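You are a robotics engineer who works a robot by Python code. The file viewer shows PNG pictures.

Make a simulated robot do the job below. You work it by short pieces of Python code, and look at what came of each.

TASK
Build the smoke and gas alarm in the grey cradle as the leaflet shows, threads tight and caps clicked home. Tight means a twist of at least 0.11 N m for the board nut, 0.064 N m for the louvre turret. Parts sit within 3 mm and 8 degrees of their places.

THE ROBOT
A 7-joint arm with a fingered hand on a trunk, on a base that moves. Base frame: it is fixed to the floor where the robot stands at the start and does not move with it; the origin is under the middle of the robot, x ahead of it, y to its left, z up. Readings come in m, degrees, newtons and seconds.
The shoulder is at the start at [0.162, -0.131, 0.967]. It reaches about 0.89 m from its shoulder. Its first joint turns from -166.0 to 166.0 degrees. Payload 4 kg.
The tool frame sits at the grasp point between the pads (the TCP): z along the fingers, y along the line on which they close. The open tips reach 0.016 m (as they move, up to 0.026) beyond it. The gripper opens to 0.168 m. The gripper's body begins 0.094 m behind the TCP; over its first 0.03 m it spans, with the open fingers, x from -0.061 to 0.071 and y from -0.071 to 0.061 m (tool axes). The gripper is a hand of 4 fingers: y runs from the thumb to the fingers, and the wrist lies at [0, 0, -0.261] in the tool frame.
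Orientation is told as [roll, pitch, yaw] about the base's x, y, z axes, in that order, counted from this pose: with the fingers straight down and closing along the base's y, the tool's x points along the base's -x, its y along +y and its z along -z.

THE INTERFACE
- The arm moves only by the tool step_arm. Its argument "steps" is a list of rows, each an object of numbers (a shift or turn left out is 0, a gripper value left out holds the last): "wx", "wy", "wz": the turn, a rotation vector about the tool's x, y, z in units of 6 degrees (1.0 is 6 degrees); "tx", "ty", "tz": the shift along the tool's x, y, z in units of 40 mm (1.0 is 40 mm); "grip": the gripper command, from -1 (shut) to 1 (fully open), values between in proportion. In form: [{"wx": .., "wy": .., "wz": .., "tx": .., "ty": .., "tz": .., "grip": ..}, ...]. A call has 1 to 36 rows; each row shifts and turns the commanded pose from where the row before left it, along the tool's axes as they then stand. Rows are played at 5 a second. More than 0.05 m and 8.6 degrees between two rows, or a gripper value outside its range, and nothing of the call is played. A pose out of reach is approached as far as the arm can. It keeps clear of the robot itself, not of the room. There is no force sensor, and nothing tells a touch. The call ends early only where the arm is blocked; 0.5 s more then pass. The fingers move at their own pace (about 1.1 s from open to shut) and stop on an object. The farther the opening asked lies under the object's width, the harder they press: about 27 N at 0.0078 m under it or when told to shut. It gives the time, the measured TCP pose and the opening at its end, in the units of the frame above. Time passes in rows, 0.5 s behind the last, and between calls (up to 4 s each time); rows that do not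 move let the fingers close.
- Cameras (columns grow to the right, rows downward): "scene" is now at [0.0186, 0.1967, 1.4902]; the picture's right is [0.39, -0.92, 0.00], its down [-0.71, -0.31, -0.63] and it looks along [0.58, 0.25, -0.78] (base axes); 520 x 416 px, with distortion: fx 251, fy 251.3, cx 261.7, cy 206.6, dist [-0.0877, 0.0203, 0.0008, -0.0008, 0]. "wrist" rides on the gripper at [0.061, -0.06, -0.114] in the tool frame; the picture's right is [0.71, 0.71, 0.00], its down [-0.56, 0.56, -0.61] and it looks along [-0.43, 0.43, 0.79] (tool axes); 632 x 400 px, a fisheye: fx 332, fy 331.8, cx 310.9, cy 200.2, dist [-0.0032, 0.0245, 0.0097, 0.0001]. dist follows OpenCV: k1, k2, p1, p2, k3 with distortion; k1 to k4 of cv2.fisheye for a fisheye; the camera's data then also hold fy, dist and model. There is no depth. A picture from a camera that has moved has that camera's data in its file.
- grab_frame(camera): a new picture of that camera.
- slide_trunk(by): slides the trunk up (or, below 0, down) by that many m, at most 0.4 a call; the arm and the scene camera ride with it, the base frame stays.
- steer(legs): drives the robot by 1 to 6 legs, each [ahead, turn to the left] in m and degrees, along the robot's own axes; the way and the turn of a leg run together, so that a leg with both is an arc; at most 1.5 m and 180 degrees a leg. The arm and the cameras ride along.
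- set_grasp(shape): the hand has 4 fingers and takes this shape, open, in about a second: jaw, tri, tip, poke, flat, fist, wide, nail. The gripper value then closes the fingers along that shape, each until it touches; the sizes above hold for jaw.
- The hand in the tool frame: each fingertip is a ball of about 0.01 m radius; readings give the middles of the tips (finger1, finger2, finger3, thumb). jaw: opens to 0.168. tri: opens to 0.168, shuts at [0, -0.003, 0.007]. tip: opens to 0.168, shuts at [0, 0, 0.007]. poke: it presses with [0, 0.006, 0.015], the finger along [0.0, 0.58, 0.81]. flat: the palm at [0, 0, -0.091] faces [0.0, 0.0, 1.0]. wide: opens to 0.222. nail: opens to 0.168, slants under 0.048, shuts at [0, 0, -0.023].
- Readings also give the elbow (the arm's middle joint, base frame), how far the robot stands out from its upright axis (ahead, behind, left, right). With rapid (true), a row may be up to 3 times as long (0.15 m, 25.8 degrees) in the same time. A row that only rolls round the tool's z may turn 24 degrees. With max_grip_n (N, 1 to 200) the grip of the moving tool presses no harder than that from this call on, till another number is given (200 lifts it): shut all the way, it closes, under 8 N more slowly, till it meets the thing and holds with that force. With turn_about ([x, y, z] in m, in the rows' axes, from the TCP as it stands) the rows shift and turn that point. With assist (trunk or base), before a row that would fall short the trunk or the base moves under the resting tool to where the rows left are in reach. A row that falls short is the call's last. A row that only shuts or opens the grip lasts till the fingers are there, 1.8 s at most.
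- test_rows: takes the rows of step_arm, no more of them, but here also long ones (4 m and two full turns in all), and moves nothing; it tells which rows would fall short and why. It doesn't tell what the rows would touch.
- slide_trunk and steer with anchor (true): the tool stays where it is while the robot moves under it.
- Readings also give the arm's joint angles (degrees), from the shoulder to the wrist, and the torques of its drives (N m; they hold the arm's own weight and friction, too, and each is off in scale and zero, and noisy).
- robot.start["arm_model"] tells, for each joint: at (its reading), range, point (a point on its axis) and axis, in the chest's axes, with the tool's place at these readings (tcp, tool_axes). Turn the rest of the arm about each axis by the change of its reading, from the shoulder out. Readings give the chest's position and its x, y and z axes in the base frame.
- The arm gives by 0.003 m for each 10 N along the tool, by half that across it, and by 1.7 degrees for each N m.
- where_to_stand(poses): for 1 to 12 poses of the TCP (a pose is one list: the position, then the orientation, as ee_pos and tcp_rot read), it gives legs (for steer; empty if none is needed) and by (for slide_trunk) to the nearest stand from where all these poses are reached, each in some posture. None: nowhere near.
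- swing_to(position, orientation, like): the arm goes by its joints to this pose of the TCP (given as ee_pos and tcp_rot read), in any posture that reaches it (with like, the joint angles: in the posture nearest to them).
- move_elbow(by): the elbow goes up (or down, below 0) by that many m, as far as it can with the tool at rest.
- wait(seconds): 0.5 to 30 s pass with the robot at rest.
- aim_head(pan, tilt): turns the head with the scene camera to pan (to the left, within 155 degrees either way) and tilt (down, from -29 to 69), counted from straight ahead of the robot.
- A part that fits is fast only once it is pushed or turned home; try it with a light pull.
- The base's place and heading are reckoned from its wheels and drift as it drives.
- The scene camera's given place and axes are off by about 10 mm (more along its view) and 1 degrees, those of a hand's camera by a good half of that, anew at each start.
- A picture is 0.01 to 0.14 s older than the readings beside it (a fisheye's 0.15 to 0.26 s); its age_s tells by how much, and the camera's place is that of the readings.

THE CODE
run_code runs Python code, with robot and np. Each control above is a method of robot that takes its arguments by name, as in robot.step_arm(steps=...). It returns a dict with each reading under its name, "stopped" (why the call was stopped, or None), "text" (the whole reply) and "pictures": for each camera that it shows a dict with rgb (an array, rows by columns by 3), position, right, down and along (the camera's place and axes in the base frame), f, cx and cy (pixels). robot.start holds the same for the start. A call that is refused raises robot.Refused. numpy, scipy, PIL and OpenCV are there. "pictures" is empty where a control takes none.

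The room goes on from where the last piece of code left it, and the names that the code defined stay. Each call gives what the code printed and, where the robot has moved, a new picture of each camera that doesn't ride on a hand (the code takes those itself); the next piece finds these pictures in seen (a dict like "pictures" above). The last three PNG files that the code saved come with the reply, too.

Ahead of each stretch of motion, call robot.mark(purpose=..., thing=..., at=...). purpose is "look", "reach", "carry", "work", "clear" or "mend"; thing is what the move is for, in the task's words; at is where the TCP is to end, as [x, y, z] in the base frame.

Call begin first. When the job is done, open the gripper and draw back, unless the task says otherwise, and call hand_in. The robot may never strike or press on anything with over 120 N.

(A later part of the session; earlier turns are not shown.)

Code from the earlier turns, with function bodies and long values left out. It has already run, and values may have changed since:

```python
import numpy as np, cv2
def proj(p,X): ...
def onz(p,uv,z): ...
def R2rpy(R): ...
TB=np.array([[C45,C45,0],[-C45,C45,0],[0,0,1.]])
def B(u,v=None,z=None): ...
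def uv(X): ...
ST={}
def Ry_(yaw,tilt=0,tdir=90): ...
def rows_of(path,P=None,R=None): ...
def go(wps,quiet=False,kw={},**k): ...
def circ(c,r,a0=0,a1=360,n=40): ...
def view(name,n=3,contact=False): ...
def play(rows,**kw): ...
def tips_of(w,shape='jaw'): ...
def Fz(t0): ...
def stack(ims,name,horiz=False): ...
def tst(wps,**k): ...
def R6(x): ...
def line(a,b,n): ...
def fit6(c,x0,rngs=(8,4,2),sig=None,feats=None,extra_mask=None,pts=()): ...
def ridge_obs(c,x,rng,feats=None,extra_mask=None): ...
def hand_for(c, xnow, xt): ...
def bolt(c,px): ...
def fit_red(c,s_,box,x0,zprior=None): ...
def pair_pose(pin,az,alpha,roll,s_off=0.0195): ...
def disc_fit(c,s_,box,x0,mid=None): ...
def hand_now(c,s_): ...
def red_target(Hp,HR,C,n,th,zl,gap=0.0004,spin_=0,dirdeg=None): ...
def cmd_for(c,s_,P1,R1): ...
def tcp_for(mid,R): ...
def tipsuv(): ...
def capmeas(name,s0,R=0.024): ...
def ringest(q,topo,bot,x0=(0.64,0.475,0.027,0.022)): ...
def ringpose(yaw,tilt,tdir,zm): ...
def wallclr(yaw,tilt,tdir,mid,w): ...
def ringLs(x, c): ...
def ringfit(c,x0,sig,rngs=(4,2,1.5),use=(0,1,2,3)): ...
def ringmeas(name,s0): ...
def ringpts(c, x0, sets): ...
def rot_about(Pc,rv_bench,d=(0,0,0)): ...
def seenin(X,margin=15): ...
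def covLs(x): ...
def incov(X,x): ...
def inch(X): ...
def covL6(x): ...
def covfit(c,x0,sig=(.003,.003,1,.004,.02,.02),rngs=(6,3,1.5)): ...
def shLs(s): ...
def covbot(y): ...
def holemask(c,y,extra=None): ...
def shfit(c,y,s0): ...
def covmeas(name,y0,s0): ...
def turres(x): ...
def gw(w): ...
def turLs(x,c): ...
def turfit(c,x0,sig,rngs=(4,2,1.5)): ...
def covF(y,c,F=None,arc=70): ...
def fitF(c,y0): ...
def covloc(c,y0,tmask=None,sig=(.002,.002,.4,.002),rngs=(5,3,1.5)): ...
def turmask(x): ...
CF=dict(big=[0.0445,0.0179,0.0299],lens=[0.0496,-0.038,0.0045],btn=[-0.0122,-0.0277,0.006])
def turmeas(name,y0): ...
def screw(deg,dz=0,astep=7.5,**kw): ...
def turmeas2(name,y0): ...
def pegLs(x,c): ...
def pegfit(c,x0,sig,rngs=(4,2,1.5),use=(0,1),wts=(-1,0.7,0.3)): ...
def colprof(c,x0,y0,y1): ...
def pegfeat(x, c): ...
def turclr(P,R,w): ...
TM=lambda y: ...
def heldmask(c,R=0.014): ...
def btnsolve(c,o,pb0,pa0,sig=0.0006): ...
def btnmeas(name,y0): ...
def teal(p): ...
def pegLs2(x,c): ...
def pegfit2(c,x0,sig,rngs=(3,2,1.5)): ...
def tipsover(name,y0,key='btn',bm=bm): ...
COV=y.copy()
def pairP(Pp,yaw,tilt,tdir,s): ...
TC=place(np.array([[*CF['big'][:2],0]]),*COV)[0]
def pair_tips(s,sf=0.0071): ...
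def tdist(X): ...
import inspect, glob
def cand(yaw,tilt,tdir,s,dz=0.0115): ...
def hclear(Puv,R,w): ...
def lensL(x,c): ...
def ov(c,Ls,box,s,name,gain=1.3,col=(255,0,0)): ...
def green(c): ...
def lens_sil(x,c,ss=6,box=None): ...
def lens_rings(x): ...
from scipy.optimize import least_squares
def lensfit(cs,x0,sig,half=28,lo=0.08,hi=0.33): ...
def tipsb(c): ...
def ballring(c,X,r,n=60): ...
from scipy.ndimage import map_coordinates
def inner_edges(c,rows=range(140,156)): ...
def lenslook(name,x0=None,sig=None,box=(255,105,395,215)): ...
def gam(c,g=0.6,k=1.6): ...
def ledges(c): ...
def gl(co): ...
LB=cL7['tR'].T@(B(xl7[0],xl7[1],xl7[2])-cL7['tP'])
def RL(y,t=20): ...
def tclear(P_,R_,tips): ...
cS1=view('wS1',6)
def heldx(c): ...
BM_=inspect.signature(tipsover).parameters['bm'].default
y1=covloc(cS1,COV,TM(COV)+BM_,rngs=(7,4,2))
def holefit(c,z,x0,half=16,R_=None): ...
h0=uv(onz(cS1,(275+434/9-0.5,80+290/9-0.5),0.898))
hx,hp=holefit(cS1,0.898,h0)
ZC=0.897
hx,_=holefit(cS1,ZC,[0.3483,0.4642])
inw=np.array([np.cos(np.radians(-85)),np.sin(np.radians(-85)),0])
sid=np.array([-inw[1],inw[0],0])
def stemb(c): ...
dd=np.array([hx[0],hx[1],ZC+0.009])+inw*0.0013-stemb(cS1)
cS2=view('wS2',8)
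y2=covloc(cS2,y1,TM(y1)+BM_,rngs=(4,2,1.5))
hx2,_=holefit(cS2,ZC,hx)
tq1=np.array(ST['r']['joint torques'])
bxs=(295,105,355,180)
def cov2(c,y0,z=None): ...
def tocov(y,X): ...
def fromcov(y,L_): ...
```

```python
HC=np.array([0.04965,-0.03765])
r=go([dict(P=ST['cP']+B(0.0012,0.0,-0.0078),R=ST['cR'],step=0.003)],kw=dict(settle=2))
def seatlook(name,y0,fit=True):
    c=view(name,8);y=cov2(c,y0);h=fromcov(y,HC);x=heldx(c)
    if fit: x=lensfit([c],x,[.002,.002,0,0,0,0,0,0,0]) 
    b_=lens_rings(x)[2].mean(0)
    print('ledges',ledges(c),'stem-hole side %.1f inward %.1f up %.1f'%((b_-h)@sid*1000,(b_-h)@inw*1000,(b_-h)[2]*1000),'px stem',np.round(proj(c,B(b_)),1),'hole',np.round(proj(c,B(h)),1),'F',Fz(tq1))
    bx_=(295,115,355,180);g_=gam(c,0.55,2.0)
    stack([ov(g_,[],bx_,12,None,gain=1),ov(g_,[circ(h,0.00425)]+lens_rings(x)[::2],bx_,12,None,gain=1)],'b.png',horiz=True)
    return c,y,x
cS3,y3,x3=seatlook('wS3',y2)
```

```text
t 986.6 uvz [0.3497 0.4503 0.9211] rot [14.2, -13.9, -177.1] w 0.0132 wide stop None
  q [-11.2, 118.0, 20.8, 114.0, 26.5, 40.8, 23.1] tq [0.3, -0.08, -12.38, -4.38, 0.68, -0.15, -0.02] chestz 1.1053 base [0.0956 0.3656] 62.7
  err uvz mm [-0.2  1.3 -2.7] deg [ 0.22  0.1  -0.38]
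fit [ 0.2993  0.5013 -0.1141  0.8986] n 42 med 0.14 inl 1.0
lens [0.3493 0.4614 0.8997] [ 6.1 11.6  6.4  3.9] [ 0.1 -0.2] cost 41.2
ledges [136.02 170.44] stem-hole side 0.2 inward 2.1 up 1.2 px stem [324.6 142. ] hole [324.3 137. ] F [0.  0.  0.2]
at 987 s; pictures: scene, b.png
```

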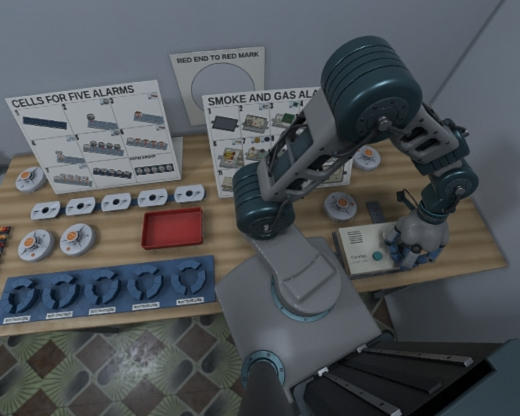

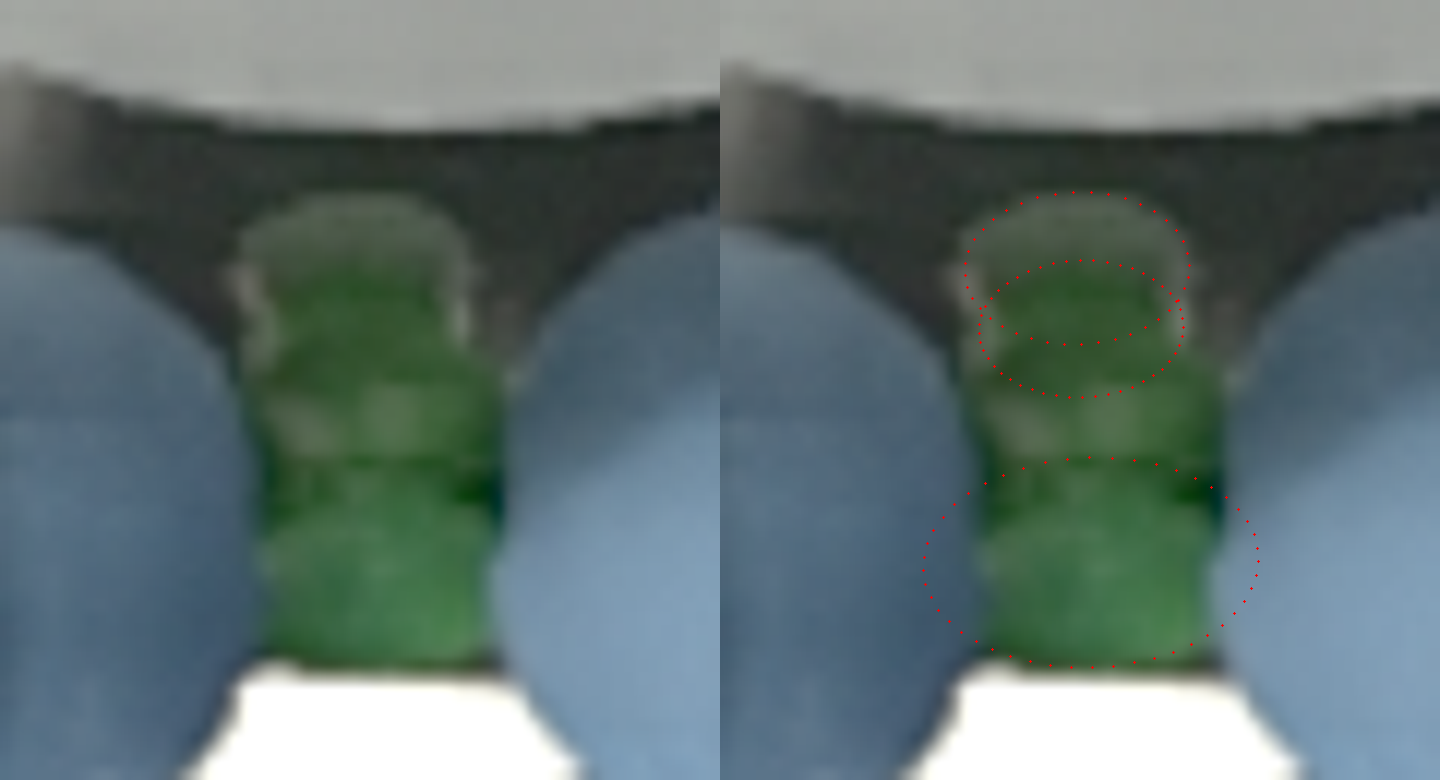

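```python
cp_=ST['cP'].copy();cr_=ST['cR'].copy()
path=[(cp_,cr_,gw(0.010)),(cp_,cr_,gw(0.017)),(cp_,cr_,gw(0.0205)),(cp_+B(0,0,-0.0003),cr_,gw(0.024)),(cp_+B(0,0,-0.0005),cr_,gw(0.024))]
r=play(rows_of(path),settle=2)
print(r['grip_width'])
cS4,y4,x4=seatlook('wS4',y3)
```

```text
t 988.4 q7 23.1 P [0.3498 0.4504 0.9211] err [-0.1  1.4 -2.2] tq [0.2, -0.17, -12.46, -4.49, 0.73, -0.16, -0.02] tips [[21, 0, 6], [-1, 22, 7], [-22, 0, 7], [0, -21, 7]]
0.0238
fit [ 0.2993  0.5012 -0.1279  0.8984] n 37 med 0.1 inl 0.97
lens [0.3482 0.4663 0.8995] [ 6.1 11.6  6.4  3.9] [ 0.1 -0.2] cost 72.1
ledges [130.91 159.31] stem-hole side -0.4 inward -2.9 up 1.0 px stem [323.4 134.6] hole [324.1 137.4] F [ 0.  -0.  -0.3]
at 988 s; pictures: scene, b.png
```

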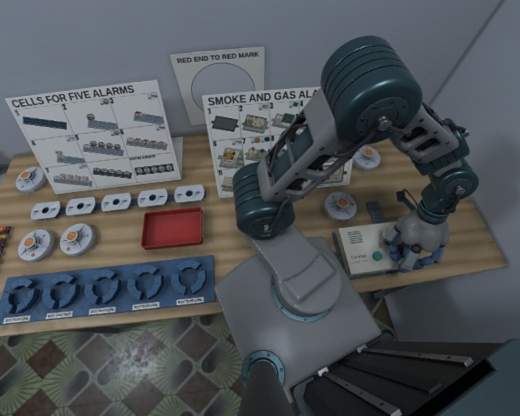

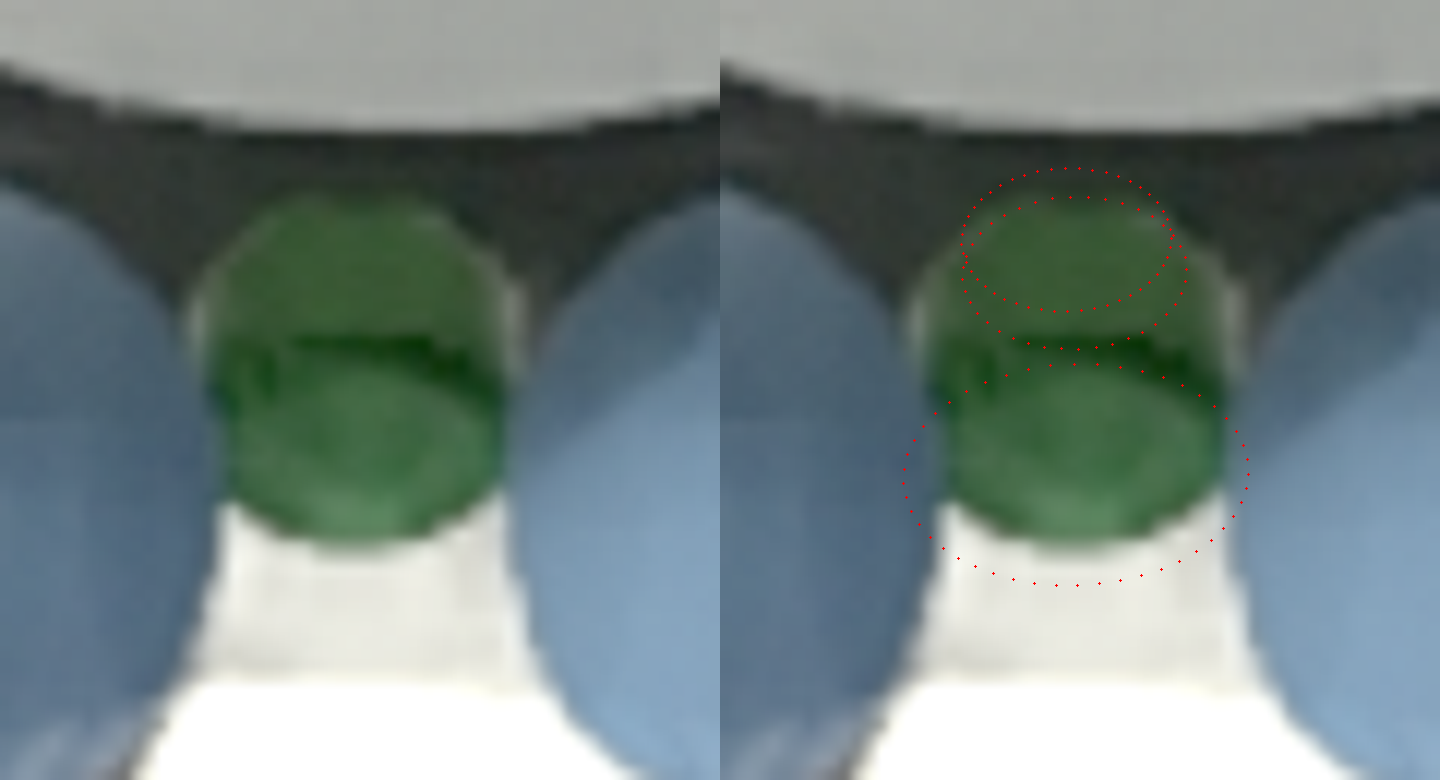

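```python
hS=fromcov(y4,HC);print(hS)
RP=Ry_(185)
PP0=B(hS[0],hS[1],hS[2]+0.0064+0.0113+0.007)
for dz in (0,-0.004): print(tclear(PP0+B(0,0,dz),RP,tips_of(0.002)),tclear(PP0+B(0,0,dz+0.01),RP,tips_of(0.03)))
err_=ST['P']-ST['cP']
way=[dict(P=ST['cP']+B(0,0,0.002),R=ST['cR'],g=gw(0.032),step=0.002),dict(P=ST['cP']+B(0,0.001,0.012),R=ST['cR'],g=gw(0.032),step=0.006),dict(P=PP0+B(0,0,0.012)-err_,R=RP,g=gw(0.032),step=0.01,astep=6)]
print(tst(way))
robot.mark(purpose='work',thing='green lens',at=[float(x) for x in PP0])
r=go(way,kw=dict(settle=2))
cP1=view('wP1',8);yP=cov2(cP1,y4);hP=fromcov(yP,HC)
xP=np.array([hP[0],hP[1],hP[2]+0.0064-0.0116,0.0061,0.0116,0.0064,0.0036,0,0])
pc=proj(cP1,B(hP));bx_=(int(pc[0])-32,int(pc[1])-25,int(pc[0])+32,int(pc[1])+40);g_=gam(cP1,0.6,1.6)
stack([ov(g_,[],bx_,12,None,gain=1),ov(g_,lens_rings(xP)[:2],bx_,12,None,gain=1)],'b.png',horiz=True)
ov(cP1,[],(0,0,632,400),2.5,'a.png',gain=1.1)
```

```text
[0.3488 0.4635 0.8984]
(np.float64(5.9), 'finger4') (np.float64(4.1), 'finger4')
(np.float64(4.1), 'finger4') (np.float64(2.2), 'finger4')
(7, 'every row is in reach\nfingertips at the last pose, as now bent (base frame): [[0.595, 0.082, 0.929], [0.576, 0.059, 0.928], [0.552, 0.079, 0.928], [0.572, 0.101, 0.928]]')
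t 990.8 uvz [0.3493 0.463  0.934 ] rot [0.2, 0.1, -175.1] w 0.0319 wide stop None
  q [9.8, 120.1, 10.4, 120.8, 0.0, 48.6, 18.1] tq [0.23, -0.07, -10.38, -5.04, -0.06, 0.05, 0.01] chestz 1.1056 base [0.0956 0.3656] 62.7
  err uvz mm [ 0.4  1.  -3.3] deg [-0.05 -0.22 -0.1 ]
fit [ 0.2984  0.5016 -0.1896  0.8997] n 53 med 0.17 inl 1.0
at 991 s; pictures: scene, b.png, a.png
```

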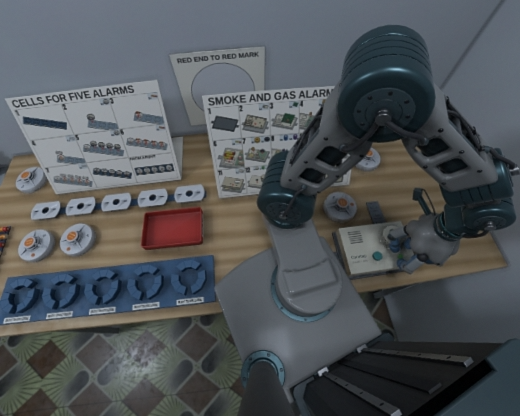

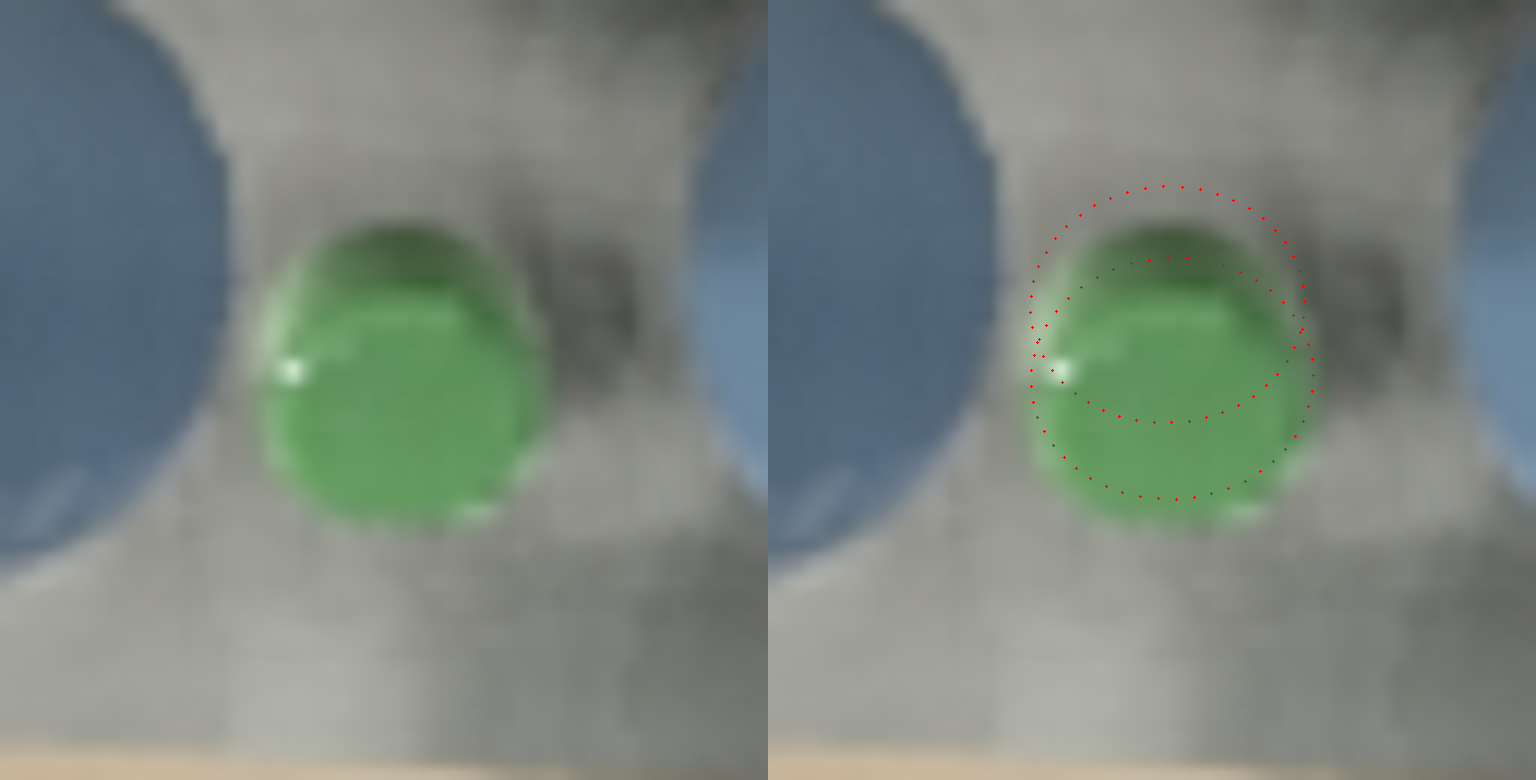

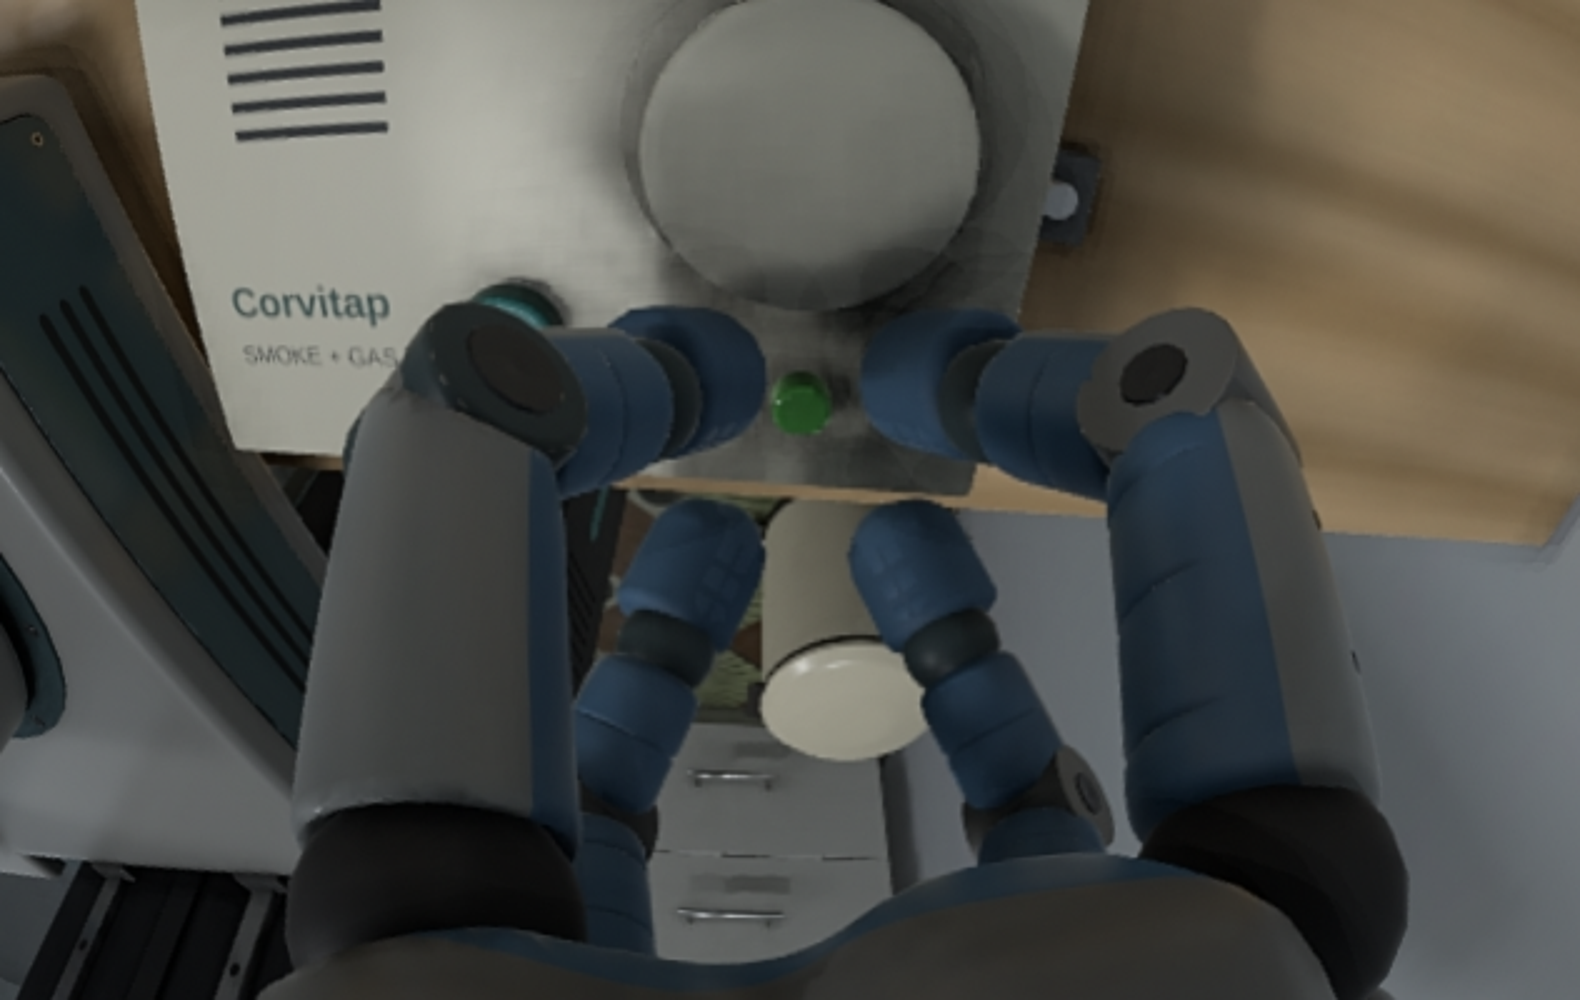

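```python
xP1=lensfit([cP1],[hP[0],hP[1]-0.001,hP[2]+0.0074-0.0116,0.0061,0.0116,0.0064,0.001,0,0],[.002,.002,0,0,0,0,0,0,0])
dd=np.array([xP1[0],xP1[1],0])-uv(cP1['tP'])*[1,1,0];print(np.round(dd*1000,1),np.round(uv(cP1['tP']),4))
cp_=ST['cP']+B(dd);cr_=ST['cR'].copy()
path=[(cp_,cr_,-1.)]*3+[(cp_+B(0,0,-z),cr_,-1.) for z in (0.003,0.006)]
r=play(rows_of(path),max_grip_n=200,settle=1)
tq2=np.array(r['joint torques'])
cP2=view('wP2',4);yP2=cov2(cP2,yP)
print('TCP - lens',np.round((uv(cP2['tP'])-fromcov(yP2,tocov(yP,xP1)))*1000,1))
ov(cP2,[],(230,100,430,280),6,'b.png',gain=1.6)
```

```text
lens [0.3479 0.4624 0.8955] [ 6.1 11.6  6.4  1. ] [0. 0.] cost 13.7
[-0.6 -0.4  0. ] [0.3486 0.4628 0.9366]
t 993.2 q7 17.2 P [0.3475 0.4624 0.9287] err [-0.8  0.8 -2.6] tq [-0.13, -0.22, -10.28, -4.87, -0.08, -0.01, 0.05] tips [[10, 0, 7], [0, 7, 8], [-10, 0, 8], [0, -8, 7]]
fit [ 0.3005  0.5017 -0.3529  0.8995] n 29 med 0.06 inl 1.0
TCP - lens [-3.2  0.3 29.2]
at 993 s; pictures: scene, b.png
```

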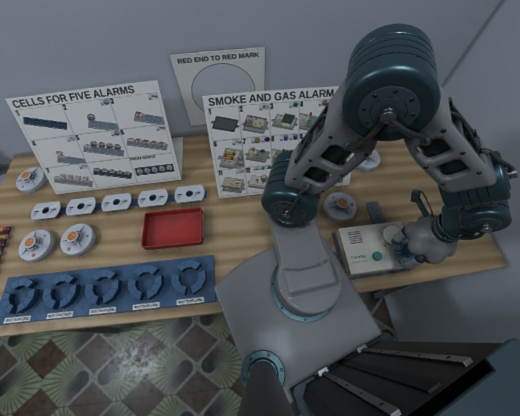

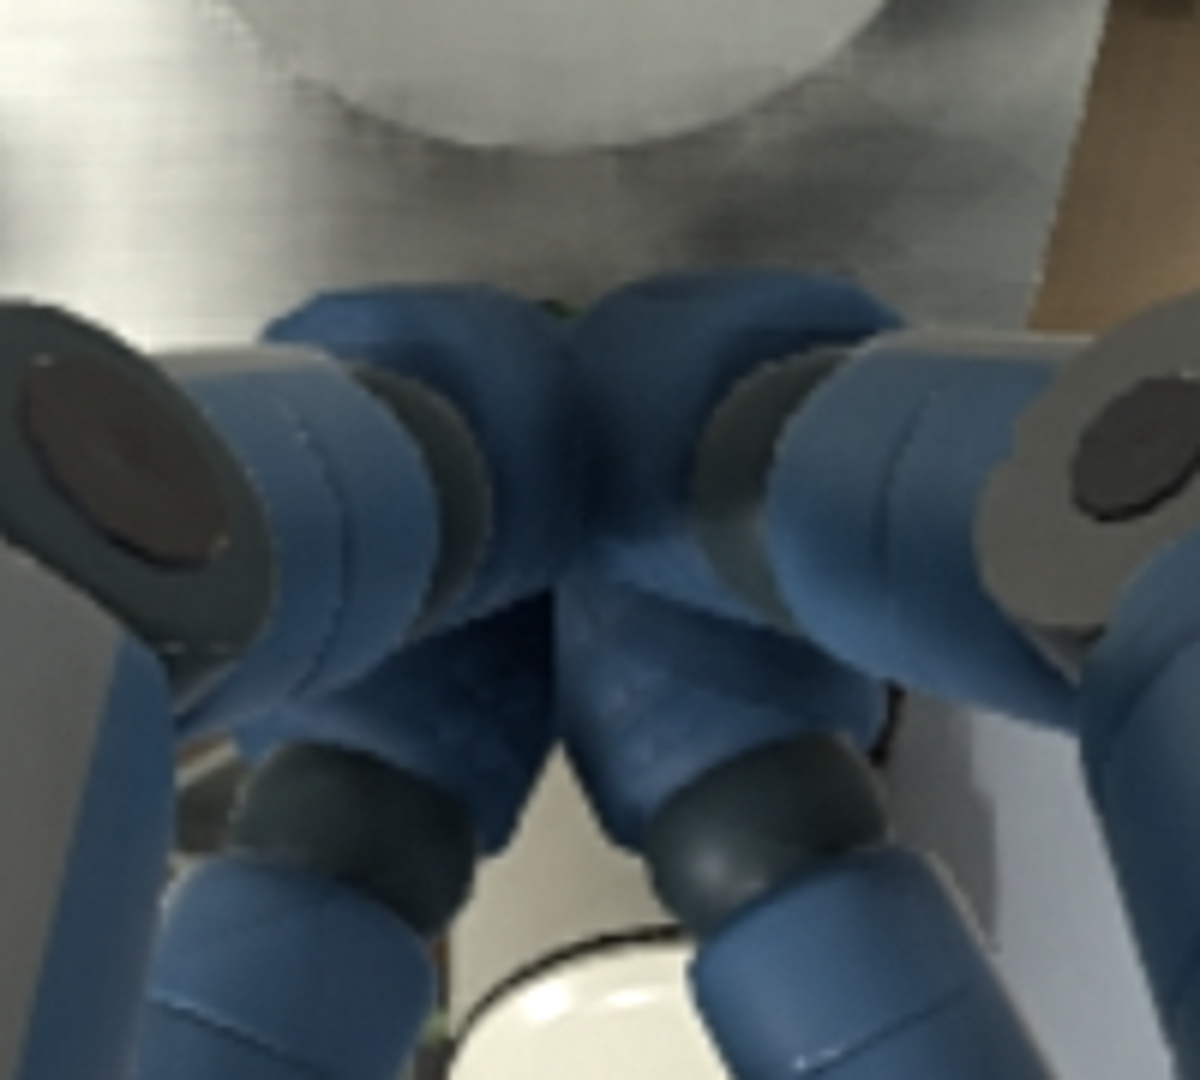

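```python
cP2=view('wP2',10)
tP=uv(cP2['tP'])
xa=np.array([tP[0],tP[1],0.8995+0.0074-0.0116,0.0061,0.0116,0.0064,0.0036,0,0])
bx_=(298,135,346,175);g_=gam(cP2,0.6,1.8)
stack([ov(g_,[],bx_,16,None,gain=1),ov(g_,lens_rings(xa)[:2],bx_,16,None,gain=1)],'b.png',horiz=True)
yy=covloc(cP2,yP,TM(yP)+BM_,rngs=(7,4,2));print(np.round((tP-fromcov(yy,tocov(yP,xP1)))*1000,1))
```

```text
fit [ 0.3005  0.5018 -0.3508  0.8996] n 30 med 0.06 inl 0.97
[-3.3  0.3 29.1]
at 993 s; pictures: b.png
```

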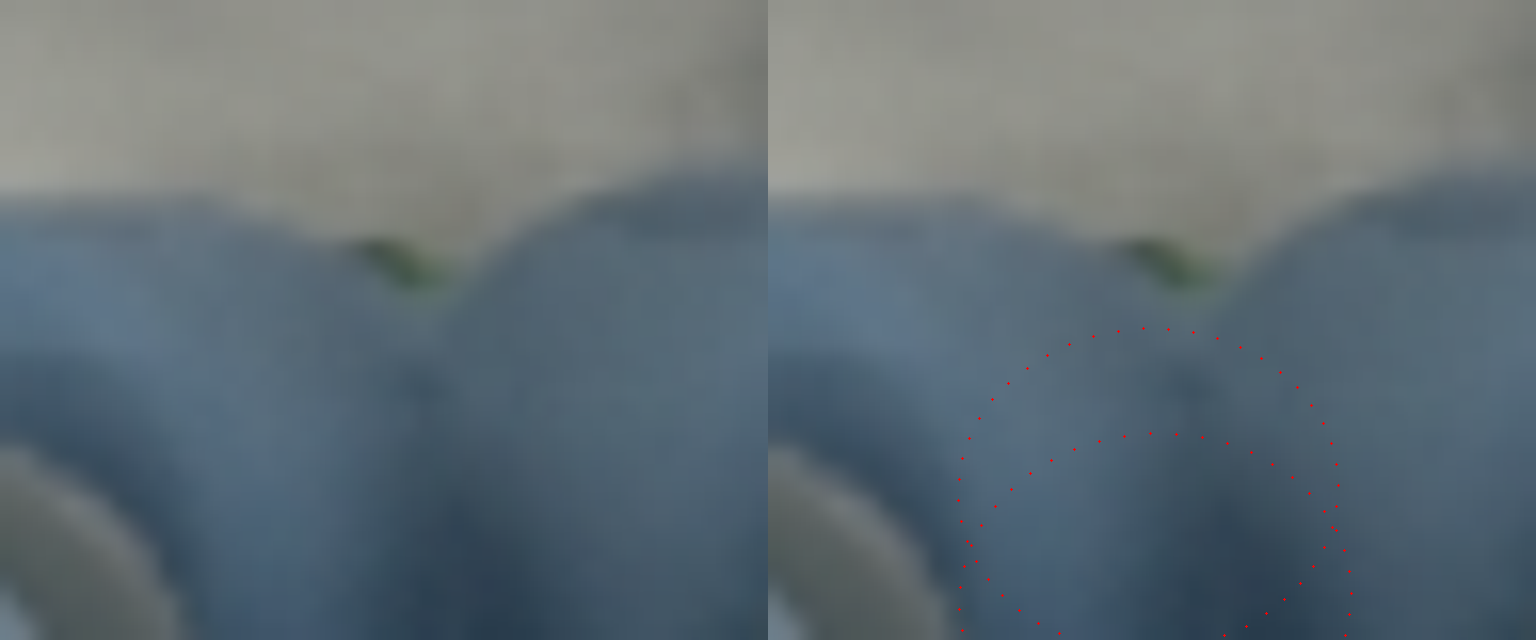

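```python
print(ST['r']['text'][:260])
def covlines(y):
    L_=[np.c_[np.linspace(-.093,.093,60),np.full(60,s_*.063)] for s_ in (-1,1)]+[np.c_[np.full(40,s_*.093),np.linspace(-.063,.063,40)] for s_ in (-1,1)]
    return [np.array([fromcov(y,p_) for p_ in l_]) for l_ in L_]+[circ(fromcov(y,tocov(COV,TC))+[0,0,0.0193],0.028)]
ov(cP2,covlines(yP),(0,0,632,400),2.5,'a.png',gain=1.1)
ov(cP1,covlines(yP),(0,0,632,400),2.5,'b.png',gain=1.1)
for c in (cP1,cP2): print(np.round(uv(c['tP']),4),np.round(R2rpy(c['tR']),2),np.round(uv(c['P']),4),np.round(R2rpy(c['R']),2),c.get('age_s'))
```

```text
time_s: 993.2
ee_pos: [0.5727, 0.0813, 0.9287]
tcp_rot: [0.2, 0.1, -175.1]
grip_width: 0.0001
shape: wide
fingertips: [[0.0096, 0.0005, 0.0072], [-0.0001, 0.0073, 0.008], [-0.0097, 0.0002, 0.0082], [-0.0002, -0.0076, 0.0067]]
joint angles: [12.9, 117.9, 9.8, 1
[0.3486 0.4628 0.9366] [   0.11    0.03 -175.08] [0.3493 0.463  0.934 ] [   0.2    0.1 -175.1] 0.239
[0.3466 0.4628 0.9287] [   0.18    0.1  -175.14] [0.3475 0.4624 0.9287] [   0.2    0.1 -175.1] 0.253
at 993 s; pictures: a.png, b.png
```

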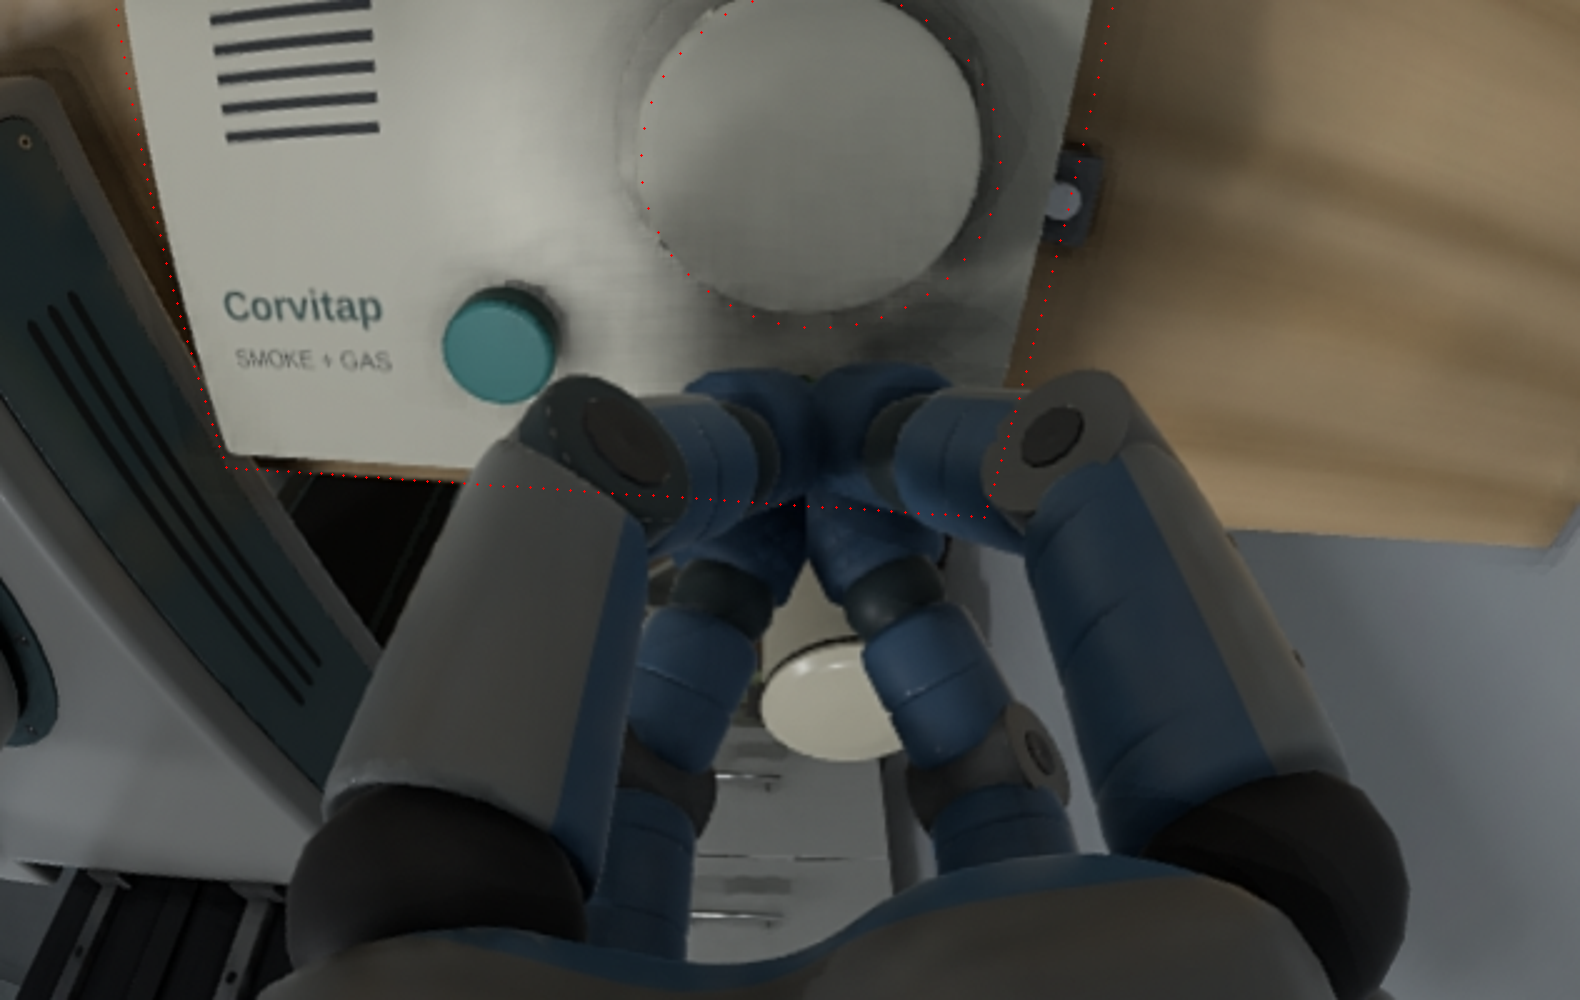

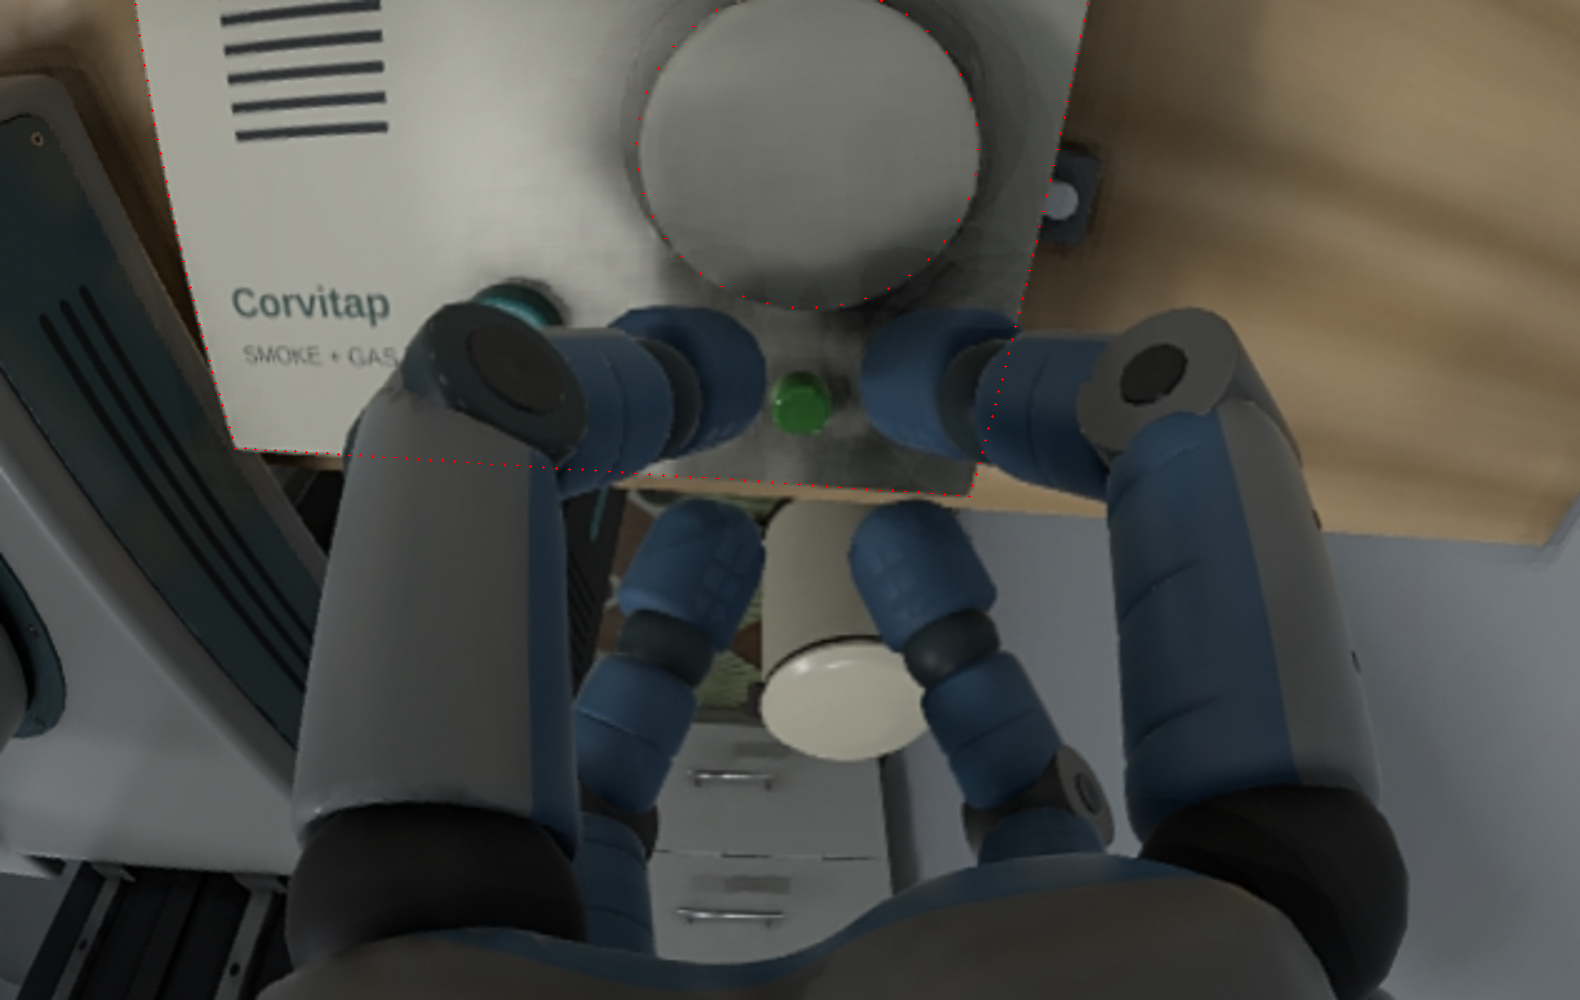

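```python
cp_=ST['cP']+B(0.0006,0,0);cr_=ST['cR'].copy()
r=play(rows_of([(cp_+B(0,0,-z),cr_,-1.) for z in (0.002,0.004,0.006,0.0075)]),settle=2)
print(Fz(tq2))
cP3=view('wP3',6);yP3=cov2(cP3,yP)
print('TCP - lens',np.round((uv(cP3['tP'])-fromcov(yP3,tocov(yP,xP1)))*1000,1))
ov(cP3,covlines(yP3),(0,0,632,400),2.5,'a.png',gain=1.1)
```

```text
t 994.4 q7 17.3 P [0.3495 0.4633 0.9207] err [ 0.5  1.7 -3.1] tq [-0.02, -0.24, -9.53, -4.03, -0.03, -0.08, 0.0] tips [[10, 0, 7], [0, 7, 8], [-10, 0, 8], [0, -8, 7]]
[-0.   0.2  3.2]
fit [ 0.2984  0.5014 -0.4128  0.8969] n 43 med 0.11 inl 1.0
TCP - lens [ 0.5  0.7 24.2]
at 994 s; pictures: scene, a.png
```

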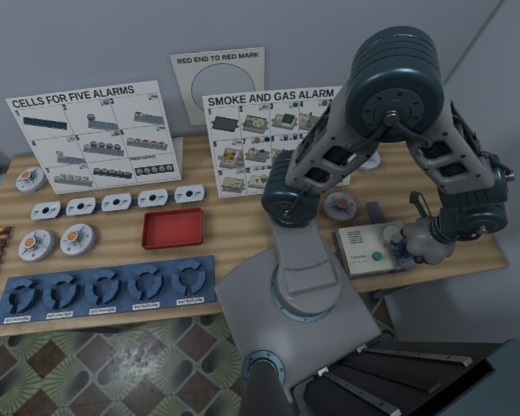

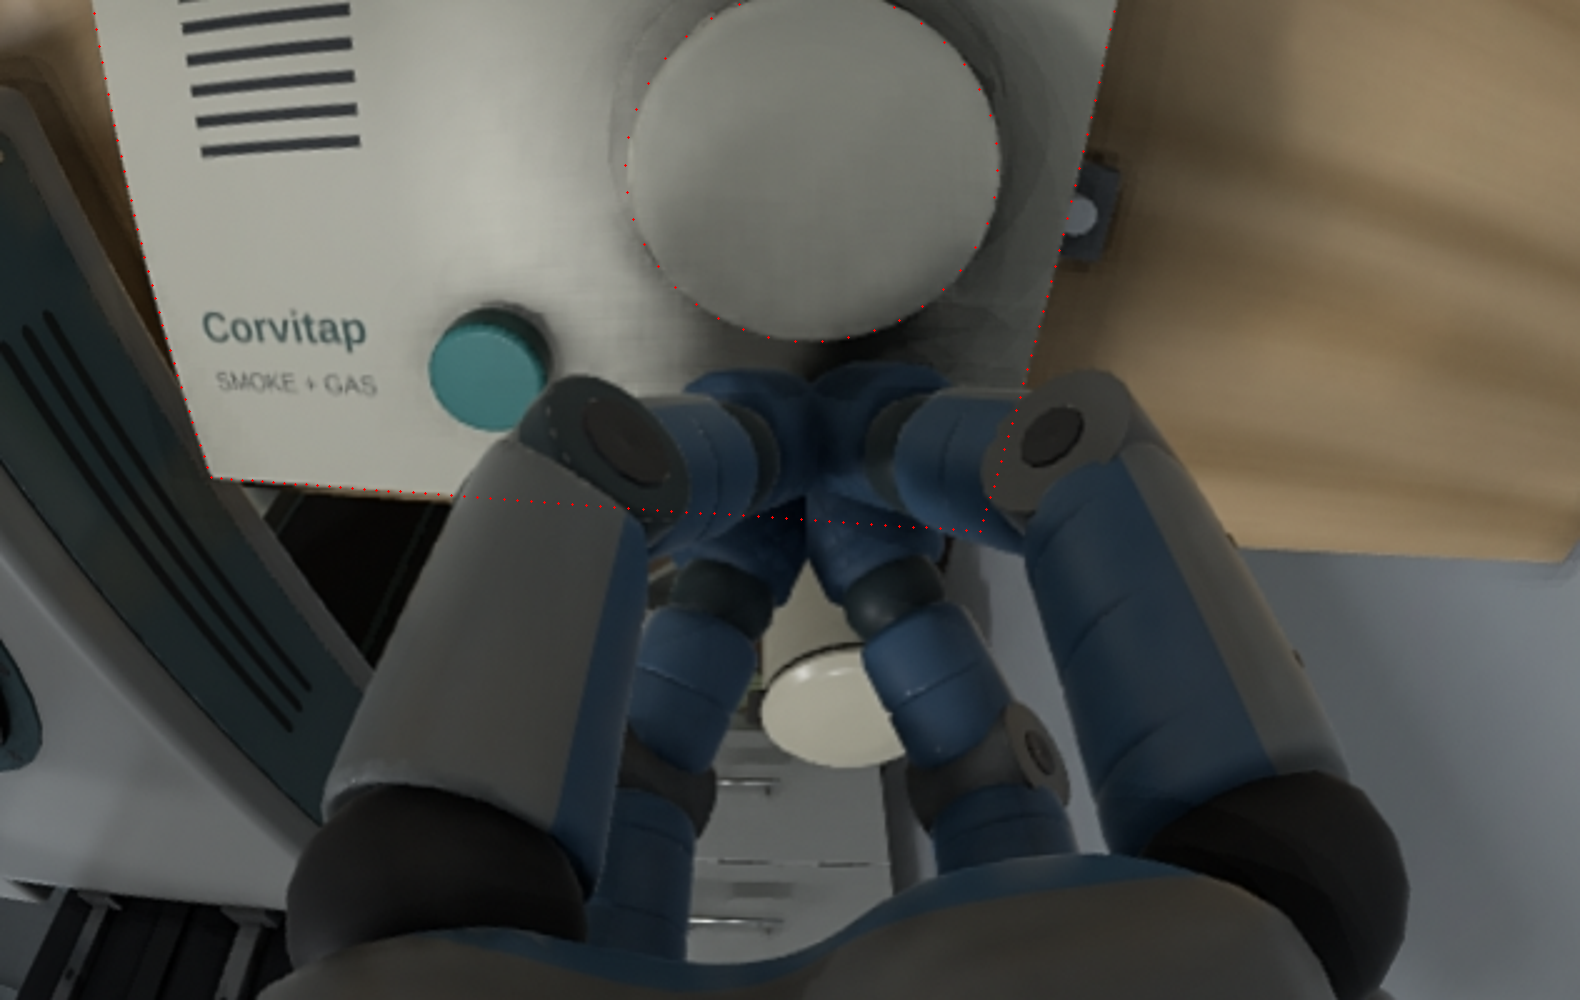

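```python
for k in range(2):
    cp_=ST['cP'].copy()
    r=play(rows_of([(cp_+B(0,0,-z),cr_,-1.) for z in (0.0015,0.003,0.004)]),settle=2)
    F_=Fz(tq2);c=view('wP4',4);yy=cov2(c,yP3)
    print(F_,'TCP - lens',np.round((uv(c['tP'])-fromcov(yy,tocov(yP,xP1)))*1000,1))
    if F_[2]>22: break
ov(c,covlines(yy),(0,0,632,400),2.5,'a.png',gain=1.1)
```

```text
t 995.2 q7 17.3 P [0.3491 0.4615 0.9207] err [ 0.2 -0.1  0.9] tq [0.52, -0.09, -8.25, -3.27, 0.03, -0.09, -0.02] tips [[12, 0, 8], [-1, 9, 9], [-10, 0, 9], [0, -9, 8]]
fit [ 0.2985  0.5008 -0.2697  0.897 ] n 41 med 0.05 inl 1.0
[-0.1  0.7  7.2] TCP - lens [ 0.5  0.5 23.3]
t 996.0 q7 17.2 P [0.3495 0.462  0.9195] err [0.6 0.3 3.7] tq [1.07, 0.01, -5.13, -1.82, 0.04, -0.69, -0.01] tips [[12, 0, 7], [-1, 9, 9], [-10, 0, 9], [0, -9, 8]]
fit [ 0.2985  0.5013 -0.3291  0.8971] n 42 med 0.1 inl 1.0
[-2.3  1.7 18.3] TCP - lens [ 0.5  0.5 22.4]
at 996 s; pictures: scene, a.png
```

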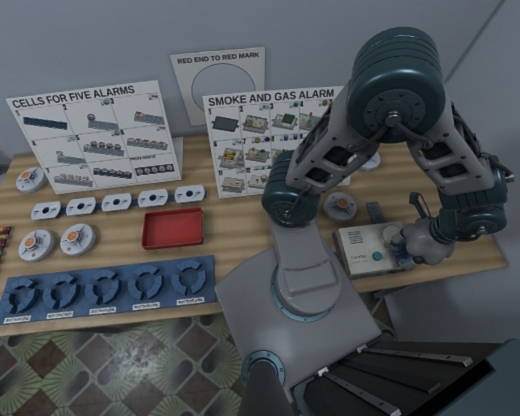

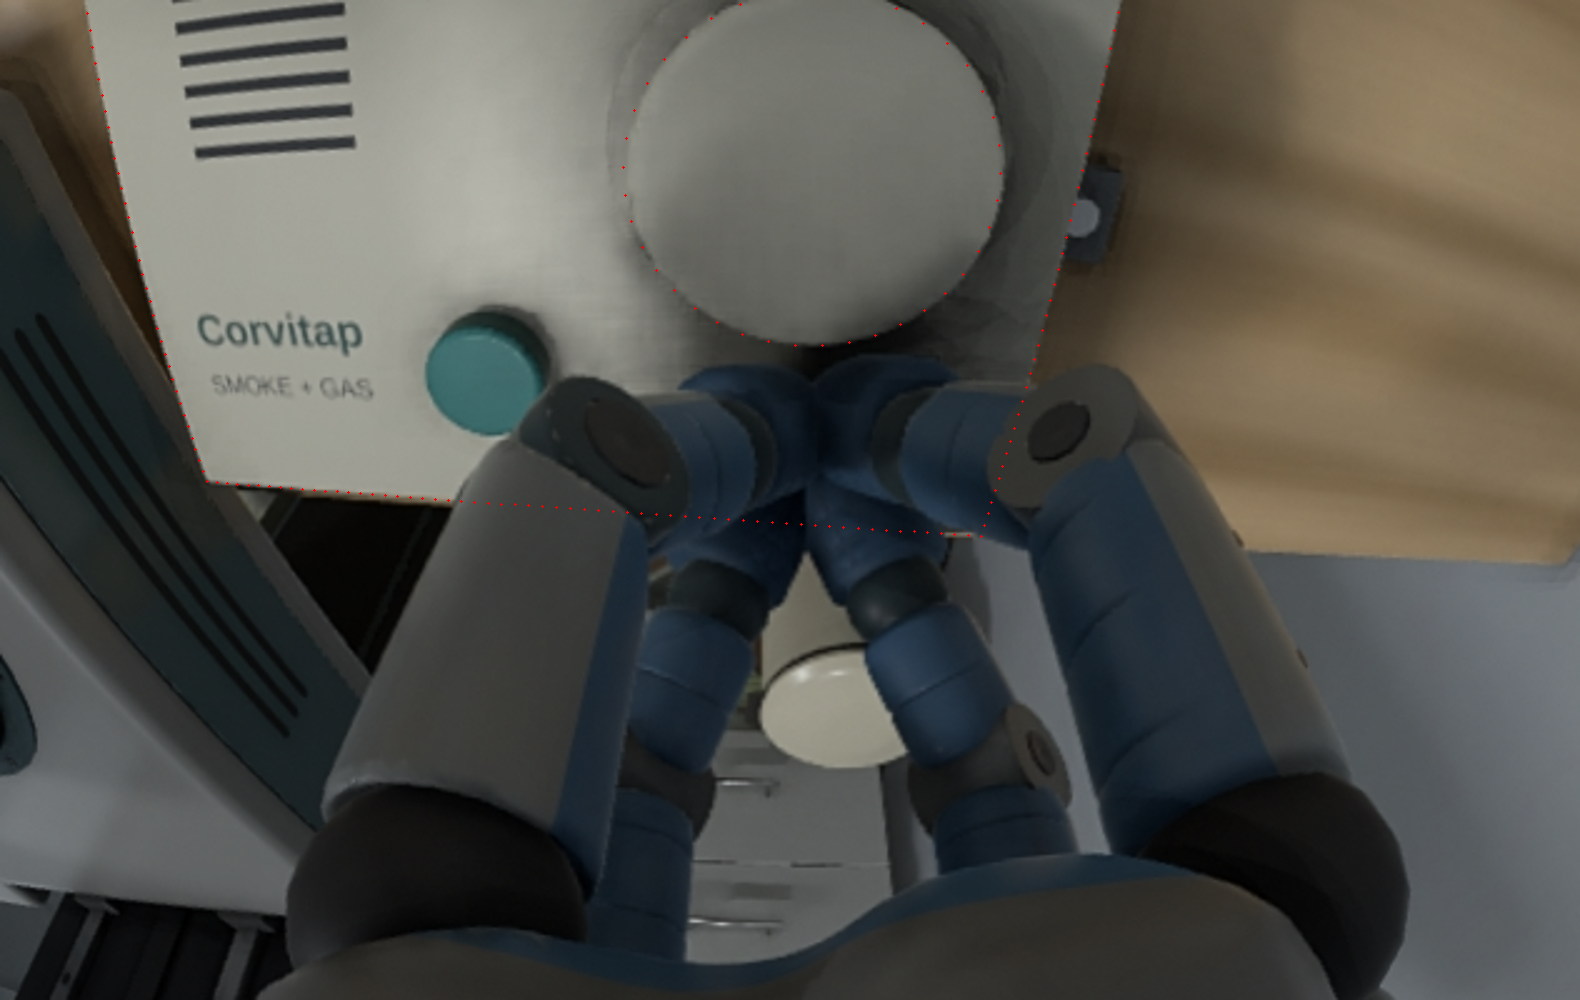

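```python
cp_=ST['cP'].copy()
r=play(rows_of([(cp_+B(0,0,-z),cr_,-1.) for z in (0.0015,0.003)]),settle=2)
F_=Fz(tq2);c=view('wP5',4);yy=cov2(c,yP3)
print(F_,'TCP - lens',np.round((uv(c['tP'])-fromcov(yy,tocov(yP,xP1)))*1000,1))
cp_=ST['cP'].copy()
r=play(rows_of([(cp_+B(0,0,z),cr_,-1.) for z in (0.003,0.006,0.0085)]+[(cp_+B(0,0,0.0095),cr_,gw(0.010))]*2),settle=2)
print(Fz(tq2))
c=view('wP6',4)
ov(c,[],(230,100,430,280),6,'b.png',gain=1.6)
```

```text
t 996.7 q7 17.3 P [0.3487 0.4616 0.9177] err [-0.2 -0.   4.9] tq [0.52, -0.72, -3.49, -1.05, -0.23, -0.54, 0.03] tips [[12, 0, 7], [0, 10, 9], [-10, 0, 9], [0, -9, 8]]
fit [ 0.2984  0.5016 -0.371   0.8973] n 40 med 0.08 inl 1.0
[-2.3  0.4 22. ] TCP - lens [ 0.8  0.2 21.3]
t 998.3 q7 17.1 P [0.3498 0.4622 0.9204] err [ 0.9  0.6 -1.9] tq [0.36, -0.14, -10.21, -4.73, 0.01, 0.01, -0.02] tips [[14, 0, 6], [0, 14, 8], [-14, 0, 7], [0, -14, 7]]
[0.2 0.4 0.4]
at 998 s; pictures: scene, b.png
```

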